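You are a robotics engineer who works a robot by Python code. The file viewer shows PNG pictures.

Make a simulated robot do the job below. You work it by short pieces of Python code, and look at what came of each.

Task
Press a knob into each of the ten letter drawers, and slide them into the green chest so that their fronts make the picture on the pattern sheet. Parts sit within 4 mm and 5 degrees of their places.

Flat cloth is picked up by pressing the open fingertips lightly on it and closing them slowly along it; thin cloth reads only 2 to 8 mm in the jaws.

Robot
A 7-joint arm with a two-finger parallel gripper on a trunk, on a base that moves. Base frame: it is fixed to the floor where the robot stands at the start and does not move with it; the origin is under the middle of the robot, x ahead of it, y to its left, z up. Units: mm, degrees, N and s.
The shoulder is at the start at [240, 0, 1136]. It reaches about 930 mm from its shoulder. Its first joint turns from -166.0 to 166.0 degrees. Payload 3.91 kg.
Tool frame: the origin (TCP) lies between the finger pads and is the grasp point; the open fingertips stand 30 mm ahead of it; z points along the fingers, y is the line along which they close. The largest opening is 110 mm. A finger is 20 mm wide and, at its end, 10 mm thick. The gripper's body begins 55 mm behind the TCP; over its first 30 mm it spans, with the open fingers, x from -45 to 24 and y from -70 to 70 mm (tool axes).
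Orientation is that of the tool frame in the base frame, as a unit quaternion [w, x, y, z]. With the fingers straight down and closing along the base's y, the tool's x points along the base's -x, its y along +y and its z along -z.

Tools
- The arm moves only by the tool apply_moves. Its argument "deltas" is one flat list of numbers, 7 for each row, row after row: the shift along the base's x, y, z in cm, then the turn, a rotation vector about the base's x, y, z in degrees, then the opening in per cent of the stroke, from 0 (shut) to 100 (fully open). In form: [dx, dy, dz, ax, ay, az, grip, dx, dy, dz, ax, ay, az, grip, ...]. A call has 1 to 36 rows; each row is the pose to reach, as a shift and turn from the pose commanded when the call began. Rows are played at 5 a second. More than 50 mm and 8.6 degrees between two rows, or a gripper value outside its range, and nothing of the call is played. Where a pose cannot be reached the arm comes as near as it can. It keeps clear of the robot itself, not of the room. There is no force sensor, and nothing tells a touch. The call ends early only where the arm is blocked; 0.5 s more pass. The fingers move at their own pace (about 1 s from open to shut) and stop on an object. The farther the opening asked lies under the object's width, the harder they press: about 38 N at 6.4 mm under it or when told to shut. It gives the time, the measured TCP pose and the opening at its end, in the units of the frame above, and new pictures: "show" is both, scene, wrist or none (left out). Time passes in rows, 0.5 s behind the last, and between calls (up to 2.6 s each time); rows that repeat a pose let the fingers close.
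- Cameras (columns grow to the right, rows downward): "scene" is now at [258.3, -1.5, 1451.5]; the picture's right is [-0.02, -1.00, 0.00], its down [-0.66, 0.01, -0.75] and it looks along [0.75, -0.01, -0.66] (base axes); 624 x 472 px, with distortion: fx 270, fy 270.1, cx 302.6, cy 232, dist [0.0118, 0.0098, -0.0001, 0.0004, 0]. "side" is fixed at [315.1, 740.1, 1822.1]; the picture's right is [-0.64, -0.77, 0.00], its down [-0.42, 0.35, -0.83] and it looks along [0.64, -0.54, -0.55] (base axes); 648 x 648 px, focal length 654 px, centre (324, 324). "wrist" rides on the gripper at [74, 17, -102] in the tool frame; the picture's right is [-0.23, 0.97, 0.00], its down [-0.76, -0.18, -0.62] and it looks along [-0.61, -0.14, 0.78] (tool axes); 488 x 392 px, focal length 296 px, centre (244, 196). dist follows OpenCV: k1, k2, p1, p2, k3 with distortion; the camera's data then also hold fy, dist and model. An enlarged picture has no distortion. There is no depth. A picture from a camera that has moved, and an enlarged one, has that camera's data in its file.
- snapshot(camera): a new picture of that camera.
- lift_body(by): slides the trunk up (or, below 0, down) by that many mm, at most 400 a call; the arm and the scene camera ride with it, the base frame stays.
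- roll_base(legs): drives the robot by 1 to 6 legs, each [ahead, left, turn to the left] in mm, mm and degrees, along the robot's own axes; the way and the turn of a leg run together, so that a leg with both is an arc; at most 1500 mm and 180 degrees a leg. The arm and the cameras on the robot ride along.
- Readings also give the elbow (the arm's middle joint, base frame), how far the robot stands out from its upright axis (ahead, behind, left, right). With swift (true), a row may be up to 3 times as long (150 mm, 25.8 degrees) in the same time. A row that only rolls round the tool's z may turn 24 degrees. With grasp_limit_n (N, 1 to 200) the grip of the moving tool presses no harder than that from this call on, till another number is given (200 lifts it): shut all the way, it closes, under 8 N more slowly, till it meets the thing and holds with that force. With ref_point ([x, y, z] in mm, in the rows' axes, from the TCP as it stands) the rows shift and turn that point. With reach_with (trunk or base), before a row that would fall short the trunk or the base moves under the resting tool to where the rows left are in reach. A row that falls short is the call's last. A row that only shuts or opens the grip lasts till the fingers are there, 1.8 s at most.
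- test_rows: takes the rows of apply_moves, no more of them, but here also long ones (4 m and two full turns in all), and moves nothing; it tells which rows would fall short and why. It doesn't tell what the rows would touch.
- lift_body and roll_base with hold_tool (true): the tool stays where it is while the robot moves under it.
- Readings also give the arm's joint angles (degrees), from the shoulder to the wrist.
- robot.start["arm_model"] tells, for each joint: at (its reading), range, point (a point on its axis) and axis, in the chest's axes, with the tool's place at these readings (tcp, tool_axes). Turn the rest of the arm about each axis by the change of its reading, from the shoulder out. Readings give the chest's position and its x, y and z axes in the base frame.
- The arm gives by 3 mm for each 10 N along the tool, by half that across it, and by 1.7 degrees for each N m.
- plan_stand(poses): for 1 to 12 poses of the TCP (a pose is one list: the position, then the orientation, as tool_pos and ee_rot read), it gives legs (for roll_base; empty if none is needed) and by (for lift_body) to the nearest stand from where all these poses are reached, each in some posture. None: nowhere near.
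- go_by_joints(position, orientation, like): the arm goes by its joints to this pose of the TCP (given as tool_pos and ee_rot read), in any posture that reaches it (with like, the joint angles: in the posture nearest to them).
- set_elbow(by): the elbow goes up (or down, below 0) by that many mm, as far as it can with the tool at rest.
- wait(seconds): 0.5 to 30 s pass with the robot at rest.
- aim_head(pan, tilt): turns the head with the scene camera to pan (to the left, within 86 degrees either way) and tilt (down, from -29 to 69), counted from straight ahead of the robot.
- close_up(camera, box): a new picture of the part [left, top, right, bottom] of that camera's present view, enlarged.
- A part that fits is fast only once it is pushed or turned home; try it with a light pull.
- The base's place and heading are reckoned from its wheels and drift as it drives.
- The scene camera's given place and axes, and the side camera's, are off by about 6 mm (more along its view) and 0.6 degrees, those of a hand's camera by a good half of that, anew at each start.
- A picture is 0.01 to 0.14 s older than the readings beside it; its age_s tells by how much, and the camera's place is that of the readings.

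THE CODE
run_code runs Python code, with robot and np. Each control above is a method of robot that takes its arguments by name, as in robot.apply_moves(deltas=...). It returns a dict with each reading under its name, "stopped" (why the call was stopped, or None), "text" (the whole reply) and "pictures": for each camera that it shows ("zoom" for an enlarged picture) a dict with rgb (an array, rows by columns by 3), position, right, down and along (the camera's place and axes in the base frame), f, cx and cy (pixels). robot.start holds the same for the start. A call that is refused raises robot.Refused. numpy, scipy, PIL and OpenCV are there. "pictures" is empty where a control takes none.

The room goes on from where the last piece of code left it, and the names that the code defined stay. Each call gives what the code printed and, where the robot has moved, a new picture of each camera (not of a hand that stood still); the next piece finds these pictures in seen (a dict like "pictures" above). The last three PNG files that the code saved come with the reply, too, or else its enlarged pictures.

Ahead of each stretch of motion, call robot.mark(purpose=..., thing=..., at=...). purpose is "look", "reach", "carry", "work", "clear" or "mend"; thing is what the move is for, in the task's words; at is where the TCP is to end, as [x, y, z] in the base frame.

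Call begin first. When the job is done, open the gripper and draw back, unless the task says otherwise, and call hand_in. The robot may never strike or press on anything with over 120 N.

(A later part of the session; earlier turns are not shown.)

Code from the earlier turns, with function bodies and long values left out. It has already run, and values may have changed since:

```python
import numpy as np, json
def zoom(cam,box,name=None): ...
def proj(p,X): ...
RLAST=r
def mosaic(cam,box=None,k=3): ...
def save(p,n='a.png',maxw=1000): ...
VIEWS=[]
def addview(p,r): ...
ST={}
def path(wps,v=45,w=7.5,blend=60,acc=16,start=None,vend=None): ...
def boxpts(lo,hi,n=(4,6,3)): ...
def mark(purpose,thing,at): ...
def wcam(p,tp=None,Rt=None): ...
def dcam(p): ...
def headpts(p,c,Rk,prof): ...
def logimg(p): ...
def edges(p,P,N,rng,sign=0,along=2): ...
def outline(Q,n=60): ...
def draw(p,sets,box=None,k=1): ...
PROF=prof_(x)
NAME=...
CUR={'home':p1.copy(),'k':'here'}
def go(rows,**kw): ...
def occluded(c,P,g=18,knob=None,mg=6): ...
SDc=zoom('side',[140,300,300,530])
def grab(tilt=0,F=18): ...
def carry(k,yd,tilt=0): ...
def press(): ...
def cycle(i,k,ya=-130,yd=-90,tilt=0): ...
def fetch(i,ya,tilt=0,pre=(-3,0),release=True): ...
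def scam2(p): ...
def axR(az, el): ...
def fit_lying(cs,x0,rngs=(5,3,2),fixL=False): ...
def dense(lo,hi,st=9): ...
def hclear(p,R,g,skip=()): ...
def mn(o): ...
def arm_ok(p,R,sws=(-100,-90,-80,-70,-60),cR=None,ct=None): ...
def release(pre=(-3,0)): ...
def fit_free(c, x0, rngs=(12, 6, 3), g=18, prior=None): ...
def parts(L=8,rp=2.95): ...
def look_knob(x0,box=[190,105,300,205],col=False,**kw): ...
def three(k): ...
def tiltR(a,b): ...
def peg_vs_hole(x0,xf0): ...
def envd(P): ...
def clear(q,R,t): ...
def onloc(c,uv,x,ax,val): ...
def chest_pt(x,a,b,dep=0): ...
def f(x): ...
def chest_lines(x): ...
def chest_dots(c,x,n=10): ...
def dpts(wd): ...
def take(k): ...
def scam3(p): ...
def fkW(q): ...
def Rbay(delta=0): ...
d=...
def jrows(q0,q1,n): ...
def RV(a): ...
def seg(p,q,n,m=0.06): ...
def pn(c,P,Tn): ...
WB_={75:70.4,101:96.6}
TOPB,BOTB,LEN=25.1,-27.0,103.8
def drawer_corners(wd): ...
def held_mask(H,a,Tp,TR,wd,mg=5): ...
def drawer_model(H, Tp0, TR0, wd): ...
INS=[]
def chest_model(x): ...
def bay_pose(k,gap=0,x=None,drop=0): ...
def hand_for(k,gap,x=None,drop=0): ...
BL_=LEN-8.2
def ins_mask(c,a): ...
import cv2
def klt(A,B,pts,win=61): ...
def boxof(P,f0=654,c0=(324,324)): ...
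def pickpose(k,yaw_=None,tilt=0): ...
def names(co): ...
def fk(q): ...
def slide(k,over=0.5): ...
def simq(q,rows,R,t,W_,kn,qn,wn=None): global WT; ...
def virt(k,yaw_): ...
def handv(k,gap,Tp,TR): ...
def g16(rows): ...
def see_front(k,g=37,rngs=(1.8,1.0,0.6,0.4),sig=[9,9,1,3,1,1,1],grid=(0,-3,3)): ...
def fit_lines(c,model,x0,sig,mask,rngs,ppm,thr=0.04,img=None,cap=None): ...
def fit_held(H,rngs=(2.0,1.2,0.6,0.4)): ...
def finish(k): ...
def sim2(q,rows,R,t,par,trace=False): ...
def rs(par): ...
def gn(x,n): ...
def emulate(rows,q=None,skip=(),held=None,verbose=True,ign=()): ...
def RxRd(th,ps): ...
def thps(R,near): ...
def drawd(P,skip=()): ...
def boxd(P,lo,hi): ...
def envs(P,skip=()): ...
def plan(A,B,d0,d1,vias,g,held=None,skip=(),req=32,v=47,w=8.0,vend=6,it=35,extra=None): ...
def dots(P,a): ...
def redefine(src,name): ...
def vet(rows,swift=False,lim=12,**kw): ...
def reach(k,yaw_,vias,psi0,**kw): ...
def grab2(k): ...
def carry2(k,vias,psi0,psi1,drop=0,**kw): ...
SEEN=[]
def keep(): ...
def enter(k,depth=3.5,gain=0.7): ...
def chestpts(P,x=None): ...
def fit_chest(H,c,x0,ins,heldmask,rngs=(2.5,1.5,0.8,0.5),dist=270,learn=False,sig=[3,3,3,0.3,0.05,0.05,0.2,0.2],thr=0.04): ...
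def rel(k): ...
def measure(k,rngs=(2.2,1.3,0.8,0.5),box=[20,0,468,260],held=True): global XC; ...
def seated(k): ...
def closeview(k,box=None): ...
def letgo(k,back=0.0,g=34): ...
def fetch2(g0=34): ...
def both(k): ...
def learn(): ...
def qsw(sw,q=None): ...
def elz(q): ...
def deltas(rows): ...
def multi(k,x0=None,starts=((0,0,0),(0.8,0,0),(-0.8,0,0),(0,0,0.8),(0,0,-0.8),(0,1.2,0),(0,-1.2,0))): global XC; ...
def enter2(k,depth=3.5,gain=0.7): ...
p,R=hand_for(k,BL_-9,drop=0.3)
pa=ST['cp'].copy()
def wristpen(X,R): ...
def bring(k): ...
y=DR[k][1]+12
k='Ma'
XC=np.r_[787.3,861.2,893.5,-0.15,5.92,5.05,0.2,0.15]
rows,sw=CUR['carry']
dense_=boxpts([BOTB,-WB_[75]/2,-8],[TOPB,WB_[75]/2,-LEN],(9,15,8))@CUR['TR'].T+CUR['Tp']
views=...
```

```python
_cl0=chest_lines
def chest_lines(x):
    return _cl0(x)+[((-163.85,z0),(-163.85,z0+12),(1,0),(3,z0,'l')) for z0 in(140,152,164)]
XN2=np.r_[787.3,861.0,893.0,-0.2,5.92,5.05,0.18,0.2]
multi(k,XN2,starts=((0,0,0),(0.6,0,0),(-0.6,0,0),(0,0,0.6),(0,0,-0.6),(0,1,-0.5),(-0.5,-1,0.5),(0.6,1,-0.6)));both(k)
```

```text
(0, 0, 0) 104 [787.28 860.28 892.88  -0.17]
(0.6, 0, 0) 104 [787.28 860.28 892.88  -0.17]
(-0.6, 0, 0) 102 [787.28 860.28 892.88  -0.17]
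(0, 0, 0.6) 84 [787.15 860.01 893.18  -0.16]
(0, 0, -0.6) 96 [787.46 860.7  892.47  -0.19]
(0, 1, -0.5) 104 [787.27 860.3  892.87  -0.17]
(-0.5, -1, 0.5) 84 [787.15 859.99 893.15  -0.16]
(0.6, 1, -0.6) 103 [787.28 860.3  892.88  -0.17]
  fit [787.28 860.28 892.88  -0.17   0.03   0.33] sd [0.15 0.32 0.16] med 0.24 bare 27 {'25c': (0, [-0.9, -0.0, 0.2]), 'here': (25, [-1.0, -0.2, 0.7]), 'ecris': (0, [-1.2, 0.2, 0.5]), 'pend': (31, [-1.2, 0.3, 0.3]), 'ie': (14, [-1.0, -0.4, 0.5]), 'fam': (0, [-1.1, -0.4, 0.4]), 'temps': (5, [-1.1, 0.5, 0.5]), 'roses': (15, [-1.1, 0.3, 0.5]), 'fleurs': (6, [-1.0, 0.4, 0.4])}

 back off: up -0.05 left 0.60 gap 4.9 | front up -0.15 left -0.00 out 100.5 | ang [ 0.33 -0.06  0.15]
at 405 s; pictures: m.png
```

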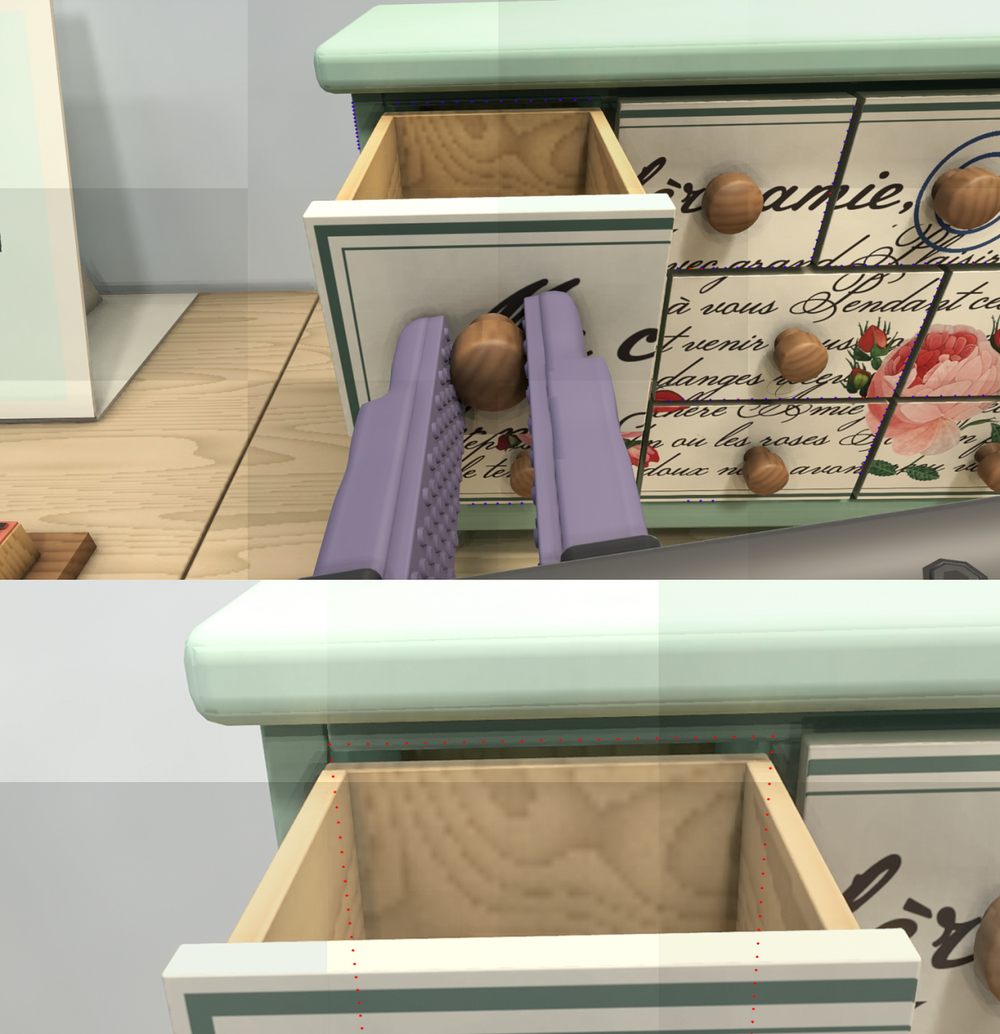

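```python
XC[2]-=0.2;XN=XN2.copy();XN[1]=860.8
enter2(k,depth=4.0,gain=0.9)
```

```text
t 405.4 p [ 669.76  728.34 1039.1 ] err [-0.8  -0.25 -1.8 ] [ 0.08  0.02 -0.09] g 16.4 q [-62  50  56  80  60  57  56] sw -139 elbow z 950 trunk 1.0  
(0, 0, 0) 94 [786.55 862.09 892.8   -0.12]
(0.8, 0, 0) 58 [788.19 859.8  894.27  -0.2 ]
(-0.8, 0, 0) 91 [786.55 862.1  892.82  -0.11]
(0, 0, 0.8) 84 [786.55 861.08 893.6   -0.14]
(0, 0, -0.8) 93 [786.55 862.11 892.79  -0.12]
(0, 1.5, 0) 92 [786.55 862.12 892.8   -0.12]
(0, -1.2, 0) 54 [787.53 858.8  894.76  -0.08]
(0, 3, 0) 93 [786.5  862.05 892.87  -0.13]
  fit [786.55 862.09 892.8   -0.12   0.1    0.22] sd [0.18 0.38 0.26] med 0.11 bare 14 {'25c': (0, [-0.9, -0.0, 0.2]), 'here': (26, [-0.9, -0.5, 0.5]), 'ecris': (0, [-1.2, 0.2, 0.5]), 'pend': (31, [-1.2, 0.3, 0.3]), 'ie': (14, [-0.9, -0.4, 0.4]), 'fam': (0, [-1.1, -0.4, 0.4]), 'temps': (4, [-1.1, 0.5, 0.5]), 'roses': (10, [-1.1, 0.4, 0.5]), 'fleurs': (6, [-1.1, 0.4, 0.5])}

 back off: up 0.14 left -0.80 gap -2.4 | front up 0.25 left -0.76 out 93.2 | ang [-0.02  0.06 -0.1 ]
at 405 s; pictures: scene, wrist, side, m.png
```

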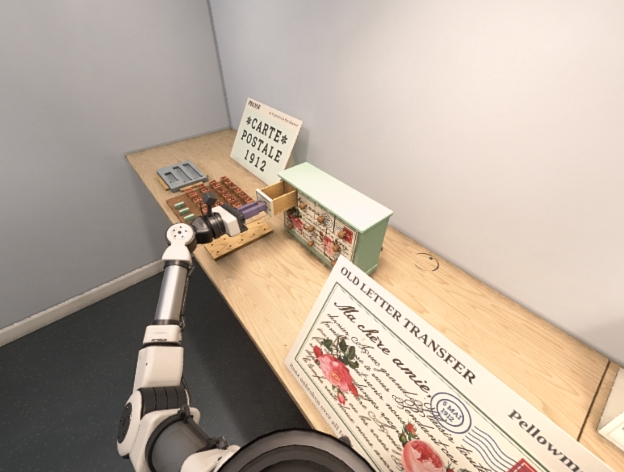

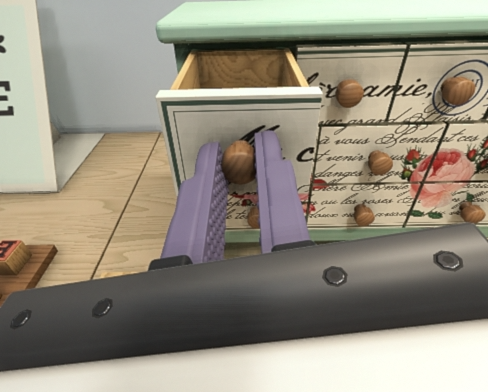

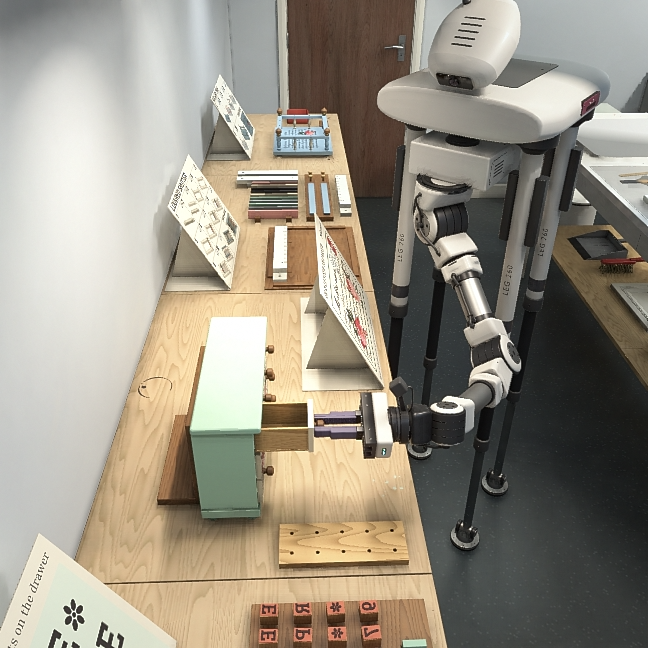

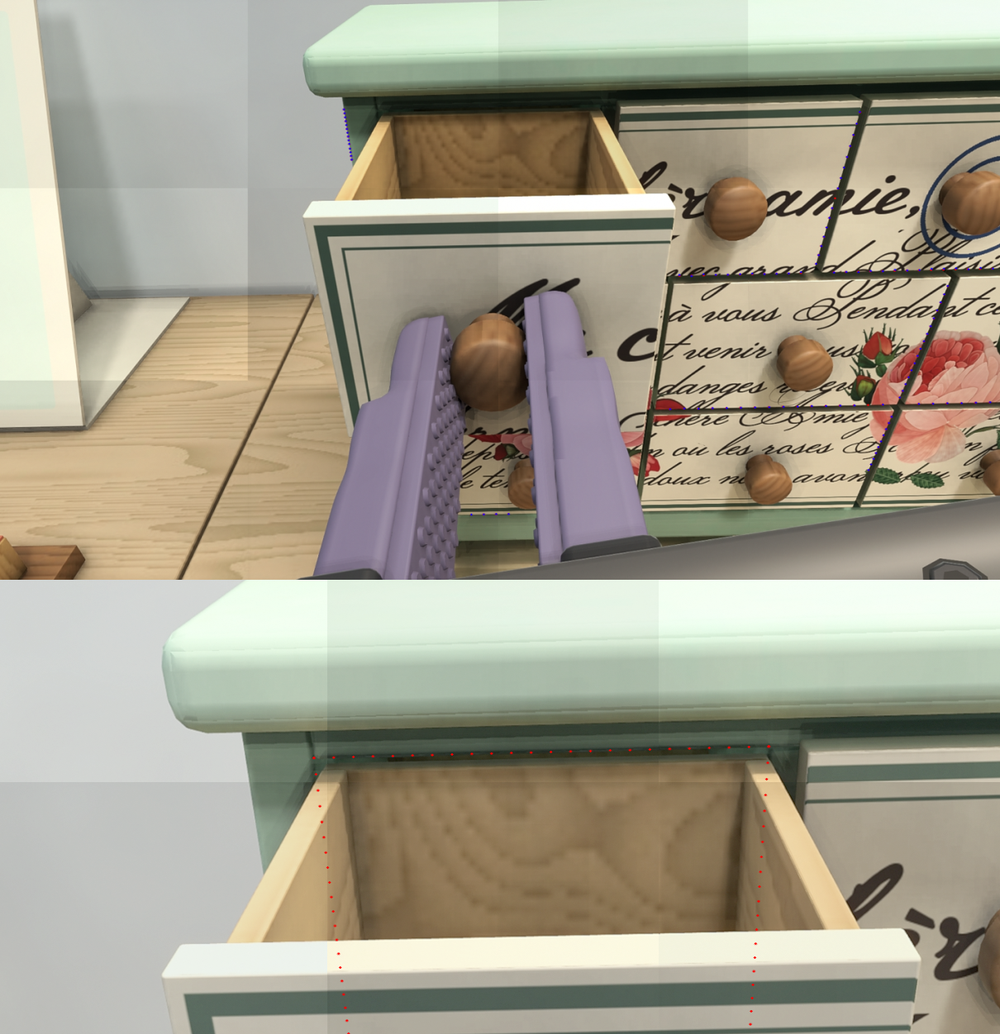

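```python
def lean():
    N=zoom('side',boxof(SDc));pts=np.array([[190,282],[338,282],[212,470],[234,42],[116,440]])*648/500
    d=klt(SDc['rgb'],N['rgb'],pts,31)*0.62;print('chest corners shift mm',np.round(d,1).tolist());return d
d=lean();assert abs(d[0,0])<0.8
XC[0]=786.9;XC[1]=861.4;XC[2]=893.0
p,R=hand_for(k,BL_-9,drop=0.3);pa=ST['cp'].copy()
mark('carry',NAME[k]+' into its bay',hand_for(k,0,drop=1)[0])
go([(pa+(p-pa)*[0.8,0.35,0.6],R,0),(p,R,0)])
d=lean();assert (ST['p']-ST['cp'])[1]>-2.5 and abs(d[0,0])<1.0
slide(k,over=0.8)
H=addview(mosaic('wrist',[20,0,468,260],3.2),RLAST);d=lean();seated(k);save(CUR['img'],'m.png')
```

```text
chest corners shift mm [[-1.100000023841858, 0.10000000149011612], [-0.10000000149011612, 1.600000023841858], [-0.8999999761581421, 0.10000000149011612], [-136.5, -18.899999618530273], [0.0, 0.0]]
Traceback (most recent call last):
  File "code186", line 4, in <module>
    d=lean();assert abs(d[0,0])<0.8
                    ^^^^^^^^^^^^^^^
AssertionError
at 405 s; pictures: 1490_zoom.png
```

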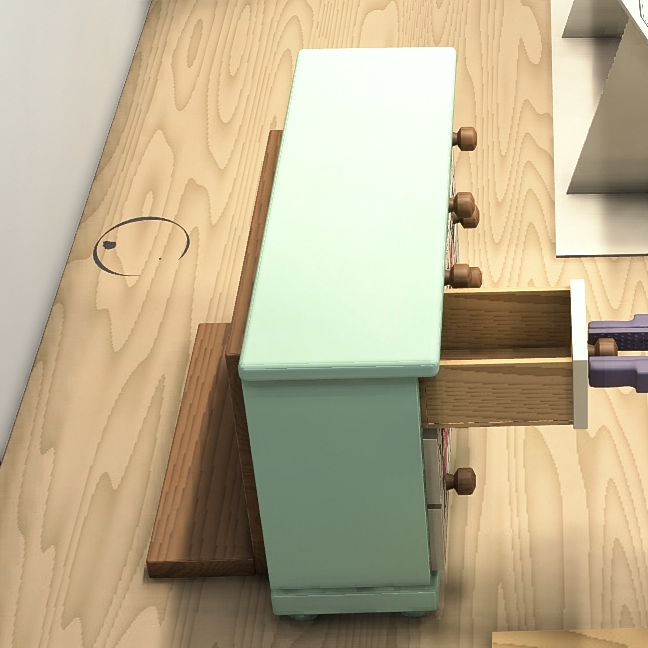

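```python
d0=d.copy()
XC[0]=786.9;XC[1]=861.4;XC[2]=893.0
p,R=hand_for(k,BL_-8,drop=0.3);pa=ST['cp'].copy()
mark('carry',NAME[k]+' into its bay',hand_for(k,0,drop=1)[0])
go([(pa+(p-pa)*[0.8,0.35,0.6],R,0),(p,R,0)])
d=lean();assert (ST['p']-ST['cp'])[1]>-2.2 and abs(d[0,0]-d0[0,0])<0.5
slide(k,over=0.8)
d=lean();seated(k);save(CUR['img'],'m.png')
```

```text
t 406.2 p [ 669.58  734.47 1039.3 ] err [-0.6   0.93 -1.22] [ 0.06  0.19 -0.17] g 16.4 q [-62  50  56  80  60  57  56] sw -139 elbow z 951 trunk 1.0  
chest corners shift mm [[-1.100000023841858, 0.10000000149011612], [-0.10000000149011612, 1.7000000476837158], [-0.8999999761581421, 0.20000000298023224], [-137.0, -18.399999618530273], [0.0, 0.0]]
 stroke {('fing', 'chest'): 4, ('fing', 'ins'): 19}
t 408.5 p [ 669.91  819.97 1039.1 ] err [-0.45 -1.97 -0.68] [ 0.13 -0.03 -0.17] g 16.4 q [-51  53  56  74  60  50  58] sw -138 elbow z 967 trunk 1.0  
chest corners shift mm [[-1.100000023841858, 0.10000000149011612], [-1.100000023841858, 1.100000023841858], [-0.8999999761581421, 0.10000000149011612], [-137.0, -18.399999618530273], [0.0, 0.0]]
  fit [787.22 862.65 892.91  -0.16   0.12   0.19] sd [0.19 0.52 0.42] med 0.07 bare 30 {'25c': (0, [-0.9, -0.0, 0.2]), 'here': (22, [-1.0, -0.3, 0.7]), 'ecris': (0, [-1.2, 0.2, 0.5]), 'pend': (0, [-1.1, 0.1, 0.2]), 'ie': (1, [-1.1, -0.4, 0.5]), 'fam': (6, [-1.1, -0.4, 0.3]), 'temps': (0, [-1.1, 0.5, 0.5]), 'roses': (0, [-1.1, 0.4, 0.5]), 'fleurs': (0, [-1.1, 0.4, 0.5])}
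 seated: up -1.05 left 0.29 out 0.53
at 409 s; pictures: scene, wrist, side, m.png
```

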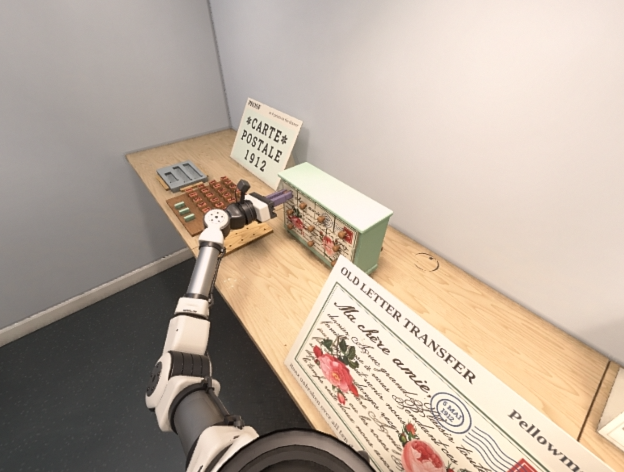

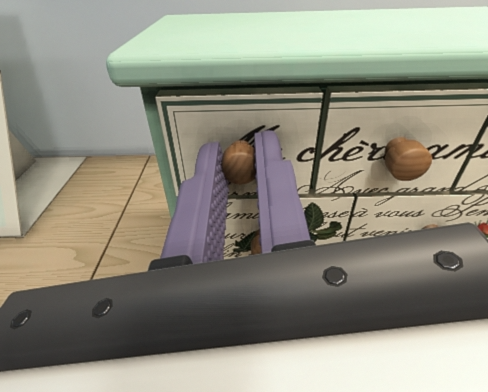

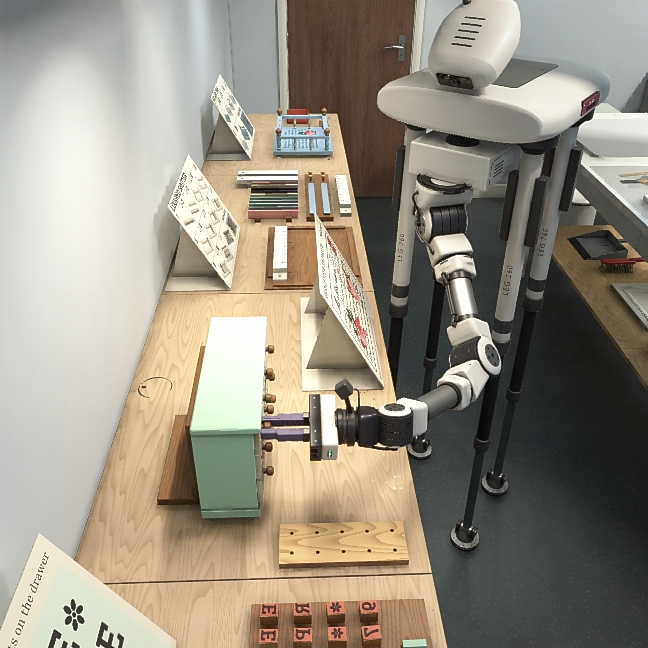

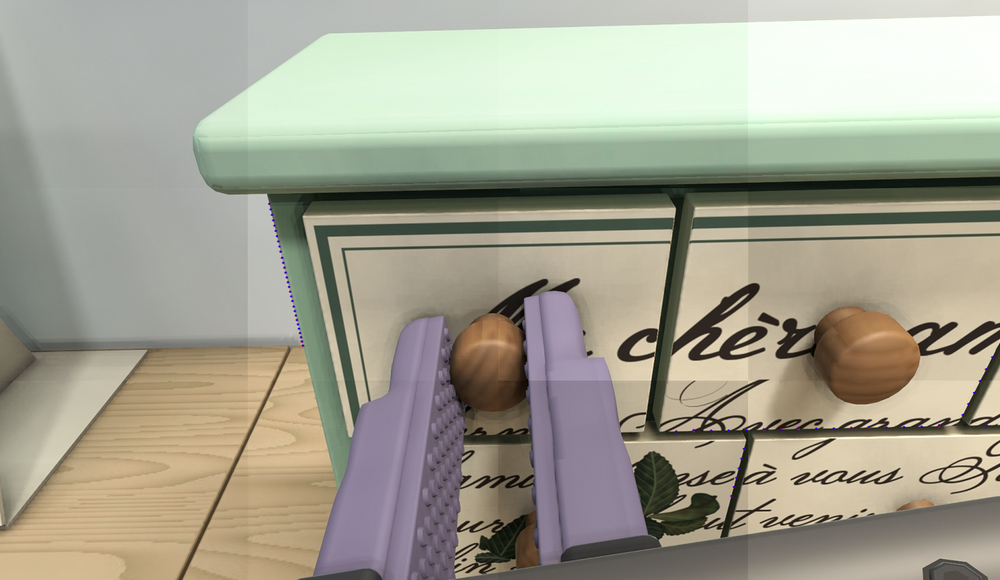

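```python
letgo('Ma',0.6)
pa,Ra=ST['cp'].copy(),ST['cRot'].copy();pe=np.array([755,655,1065.])
rows=path([(pa-[0,60,0],Ra,34,30),(pe,Ra,60)],vend=8)
qs=vet(rows)
mark('clear','draw back from the green chest',pe);go(rows)
HF=addview(mosaic('wrist',[90,20,480,230],4),RLAST);save(HF['rgb'],'m.png')
```

```text
t 409.3 p [ 672.04  821.11 1038.9 ] err [ 1.68 -0.22 -0.88] [-0.01  0.05 -0.18] g 37.3 q [-51  53  56  74  60  50  58] sw -138 elbow z 967 trunk 1.0  
9 rows, err 0.2 end q [-83  45  66 104  62  57  46] sw -138 -139 min [-83  45  56  75  60  50  46] max [-52  53  66 104  62  57  57] 
 near: {'fing-chest': (13, 0), 'fing-ins': (7, 0)}
t 411.6 p [ 754.27  654.31 1064.6 ] err [-0.73 -0.69 -0.4 ] [0.1  0.16 0.16] g 66.2 q [-82  43  63 104  64  59  45] sw -142 elbow z 916 trunk 1.0
at 412 s; pictures: scene, wrist, side, m.png
```

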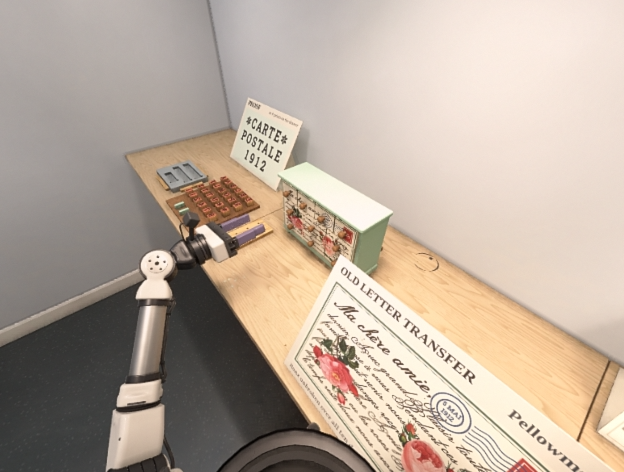

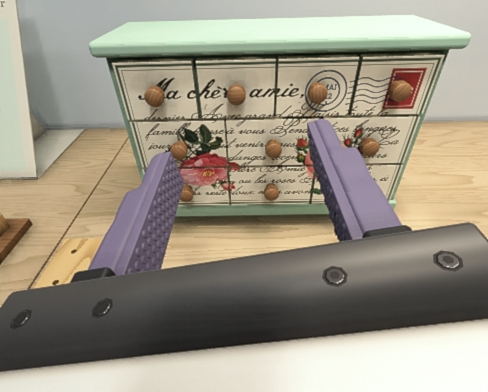

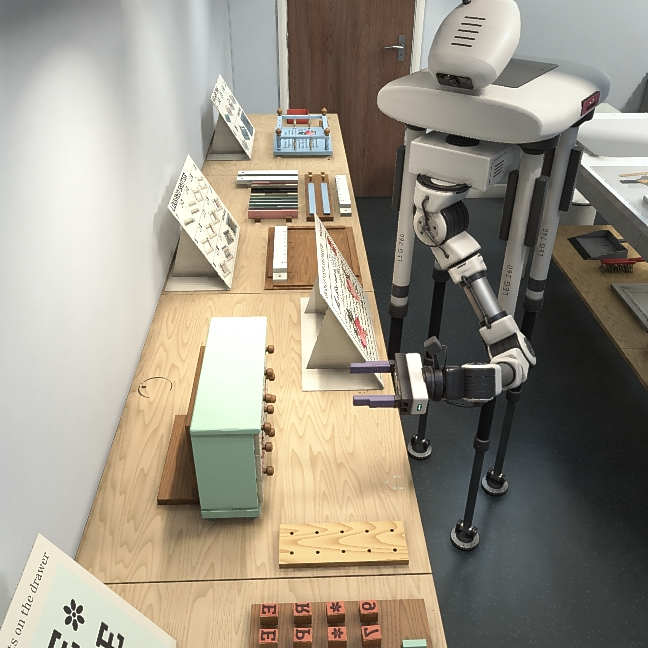

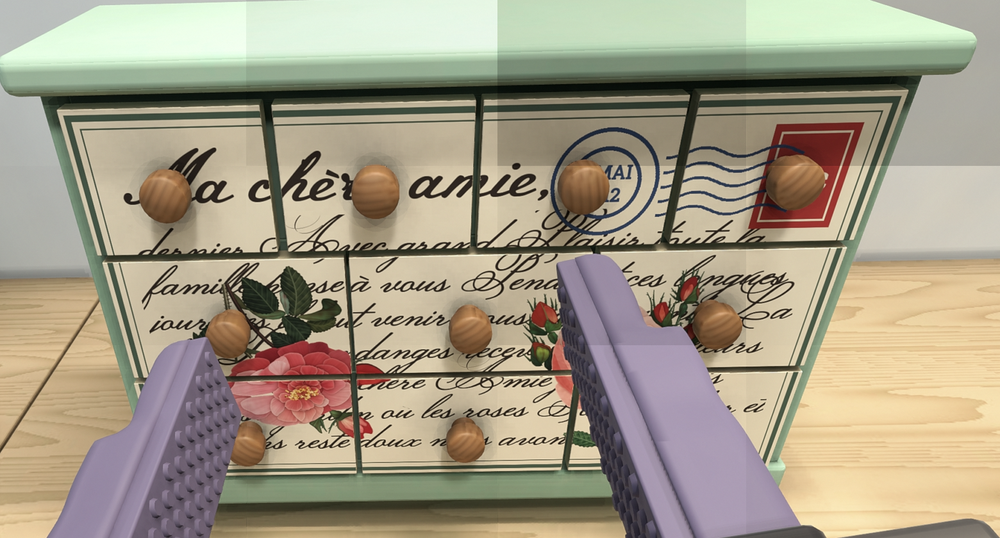

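```python
XC=np.r_[787.2,861.9,893.2,-0.18,5.92,5.05,0.18,0.2]
Zd=mosaic('side',[245,338,300,482],6);cd_=dcam(Zd);logimg(cd_)
sets=[]
for k_,wd in INS:
    c_,Rd=bay_pose(k_,0,drop=1.2);sets.append((outline(headpts(cd_,c_,Rd,PROF),24)[0],(0,0,255)))
    tip=c_+Rd@[0,0,max(h_ for _,h_ in PROF)]
i1=draw(Zd,sets)
c=wcam(HF,ST['cp'],ST['cRot']);logimg(c)
x,r,E,sd,M_=fit_chest(HF,c,np.r_[787.3,861.3,893.2,-0.18,5.92,5.05,0.18,0.2],INS,lambda a:occluded(HF,a,g=68),(1.2,0.8,0.5),dist=340)
# rectified chest face (scene camera) and pattern sheet
def rectify(c,P0,ex,ey,wmm,hmm,s=2.2):
    X,Y=np.meshgrid(np.arange(int(wmm*s))/s,np.arange(int(hmm*s))/s);P=np.array(P0)+X[...,None]*np.array(ex)+Y[...,None]*np.array(ey);a=proj(c,P.reshape(-1,3)).reshape(*X.shape,2).astype(np.float32)
    return cv2.remap(c['rgb'],a[...,0]-.5,a[...,1]-.5,cv2.INTER_CUBIC)
Zs=scam3(mosaic('scene',[270,170,380,290],6));f1=rectify(Zs,[617,853,1085],[1,0,0],[0,0,-1],340,205)
Zp=scam3(mosaic('scene',[280,250,624,472],3));ey=np.array([0,588-736,851-1115.]);ey/=np.linalg.norm(ey);f2=rectify(Zp,[996,736,1115],[1,0,0],ey,340,205*1.35,s=2.2)
right=np.concatenate([f1,f2],0);i1=cv2.resize(i1,(i1.shape[1]*right.shape[0]//i1.shape[0],right.shape[0]),interpolation=cv2.INTER_CUBIC)
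save(np.concatenate([i1,right],1),'m.png')
```

```text
fit [788.24 860.95 893.11  -0.56   0.03   0.15] sd [0.15 0.23 0.16] med 0.15 bare 30 {'25c': (16, [-0.9, -0.0, 0.2]), 'here': (47, [-1.0, -0.5, 0.7]), 'ecris': (8, [-1.2, 0.2, 0.5]), 'pend': (31, [-1.1, 0.6, 0.4]), 'ie': (28, [-1.0, -0.4, 0.4]), 'fam': (25, [-1.1, -0.4, 0.6]), 'temps': (10, [-1.2, 0.5, 0.6]), 'roses': (47, [-1.0, 0.5, 0.7]), 'fleurs': (19, [-1.0, 0.5, 0.4]), 'Ma': (32, [-1.1, 0.8, 0.7])}
at 412 s; pictures: m.png
```

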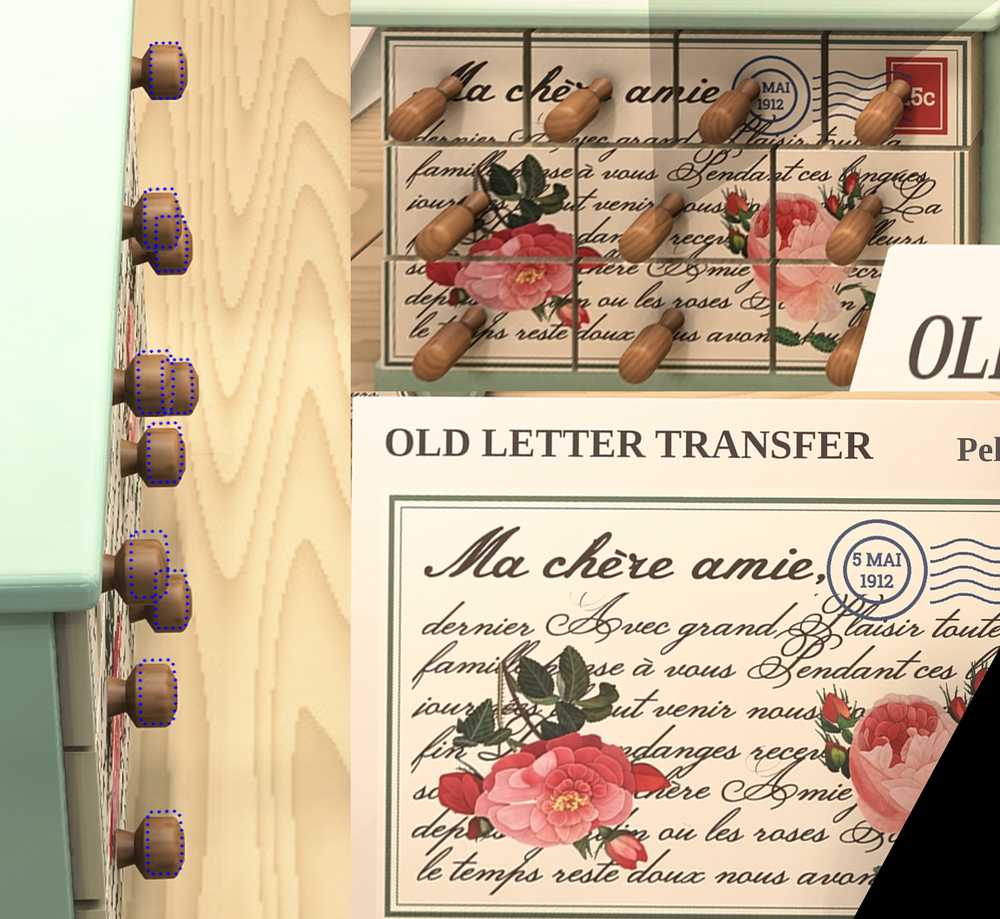

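Request:
hand_in()

```text
Handed in.
```

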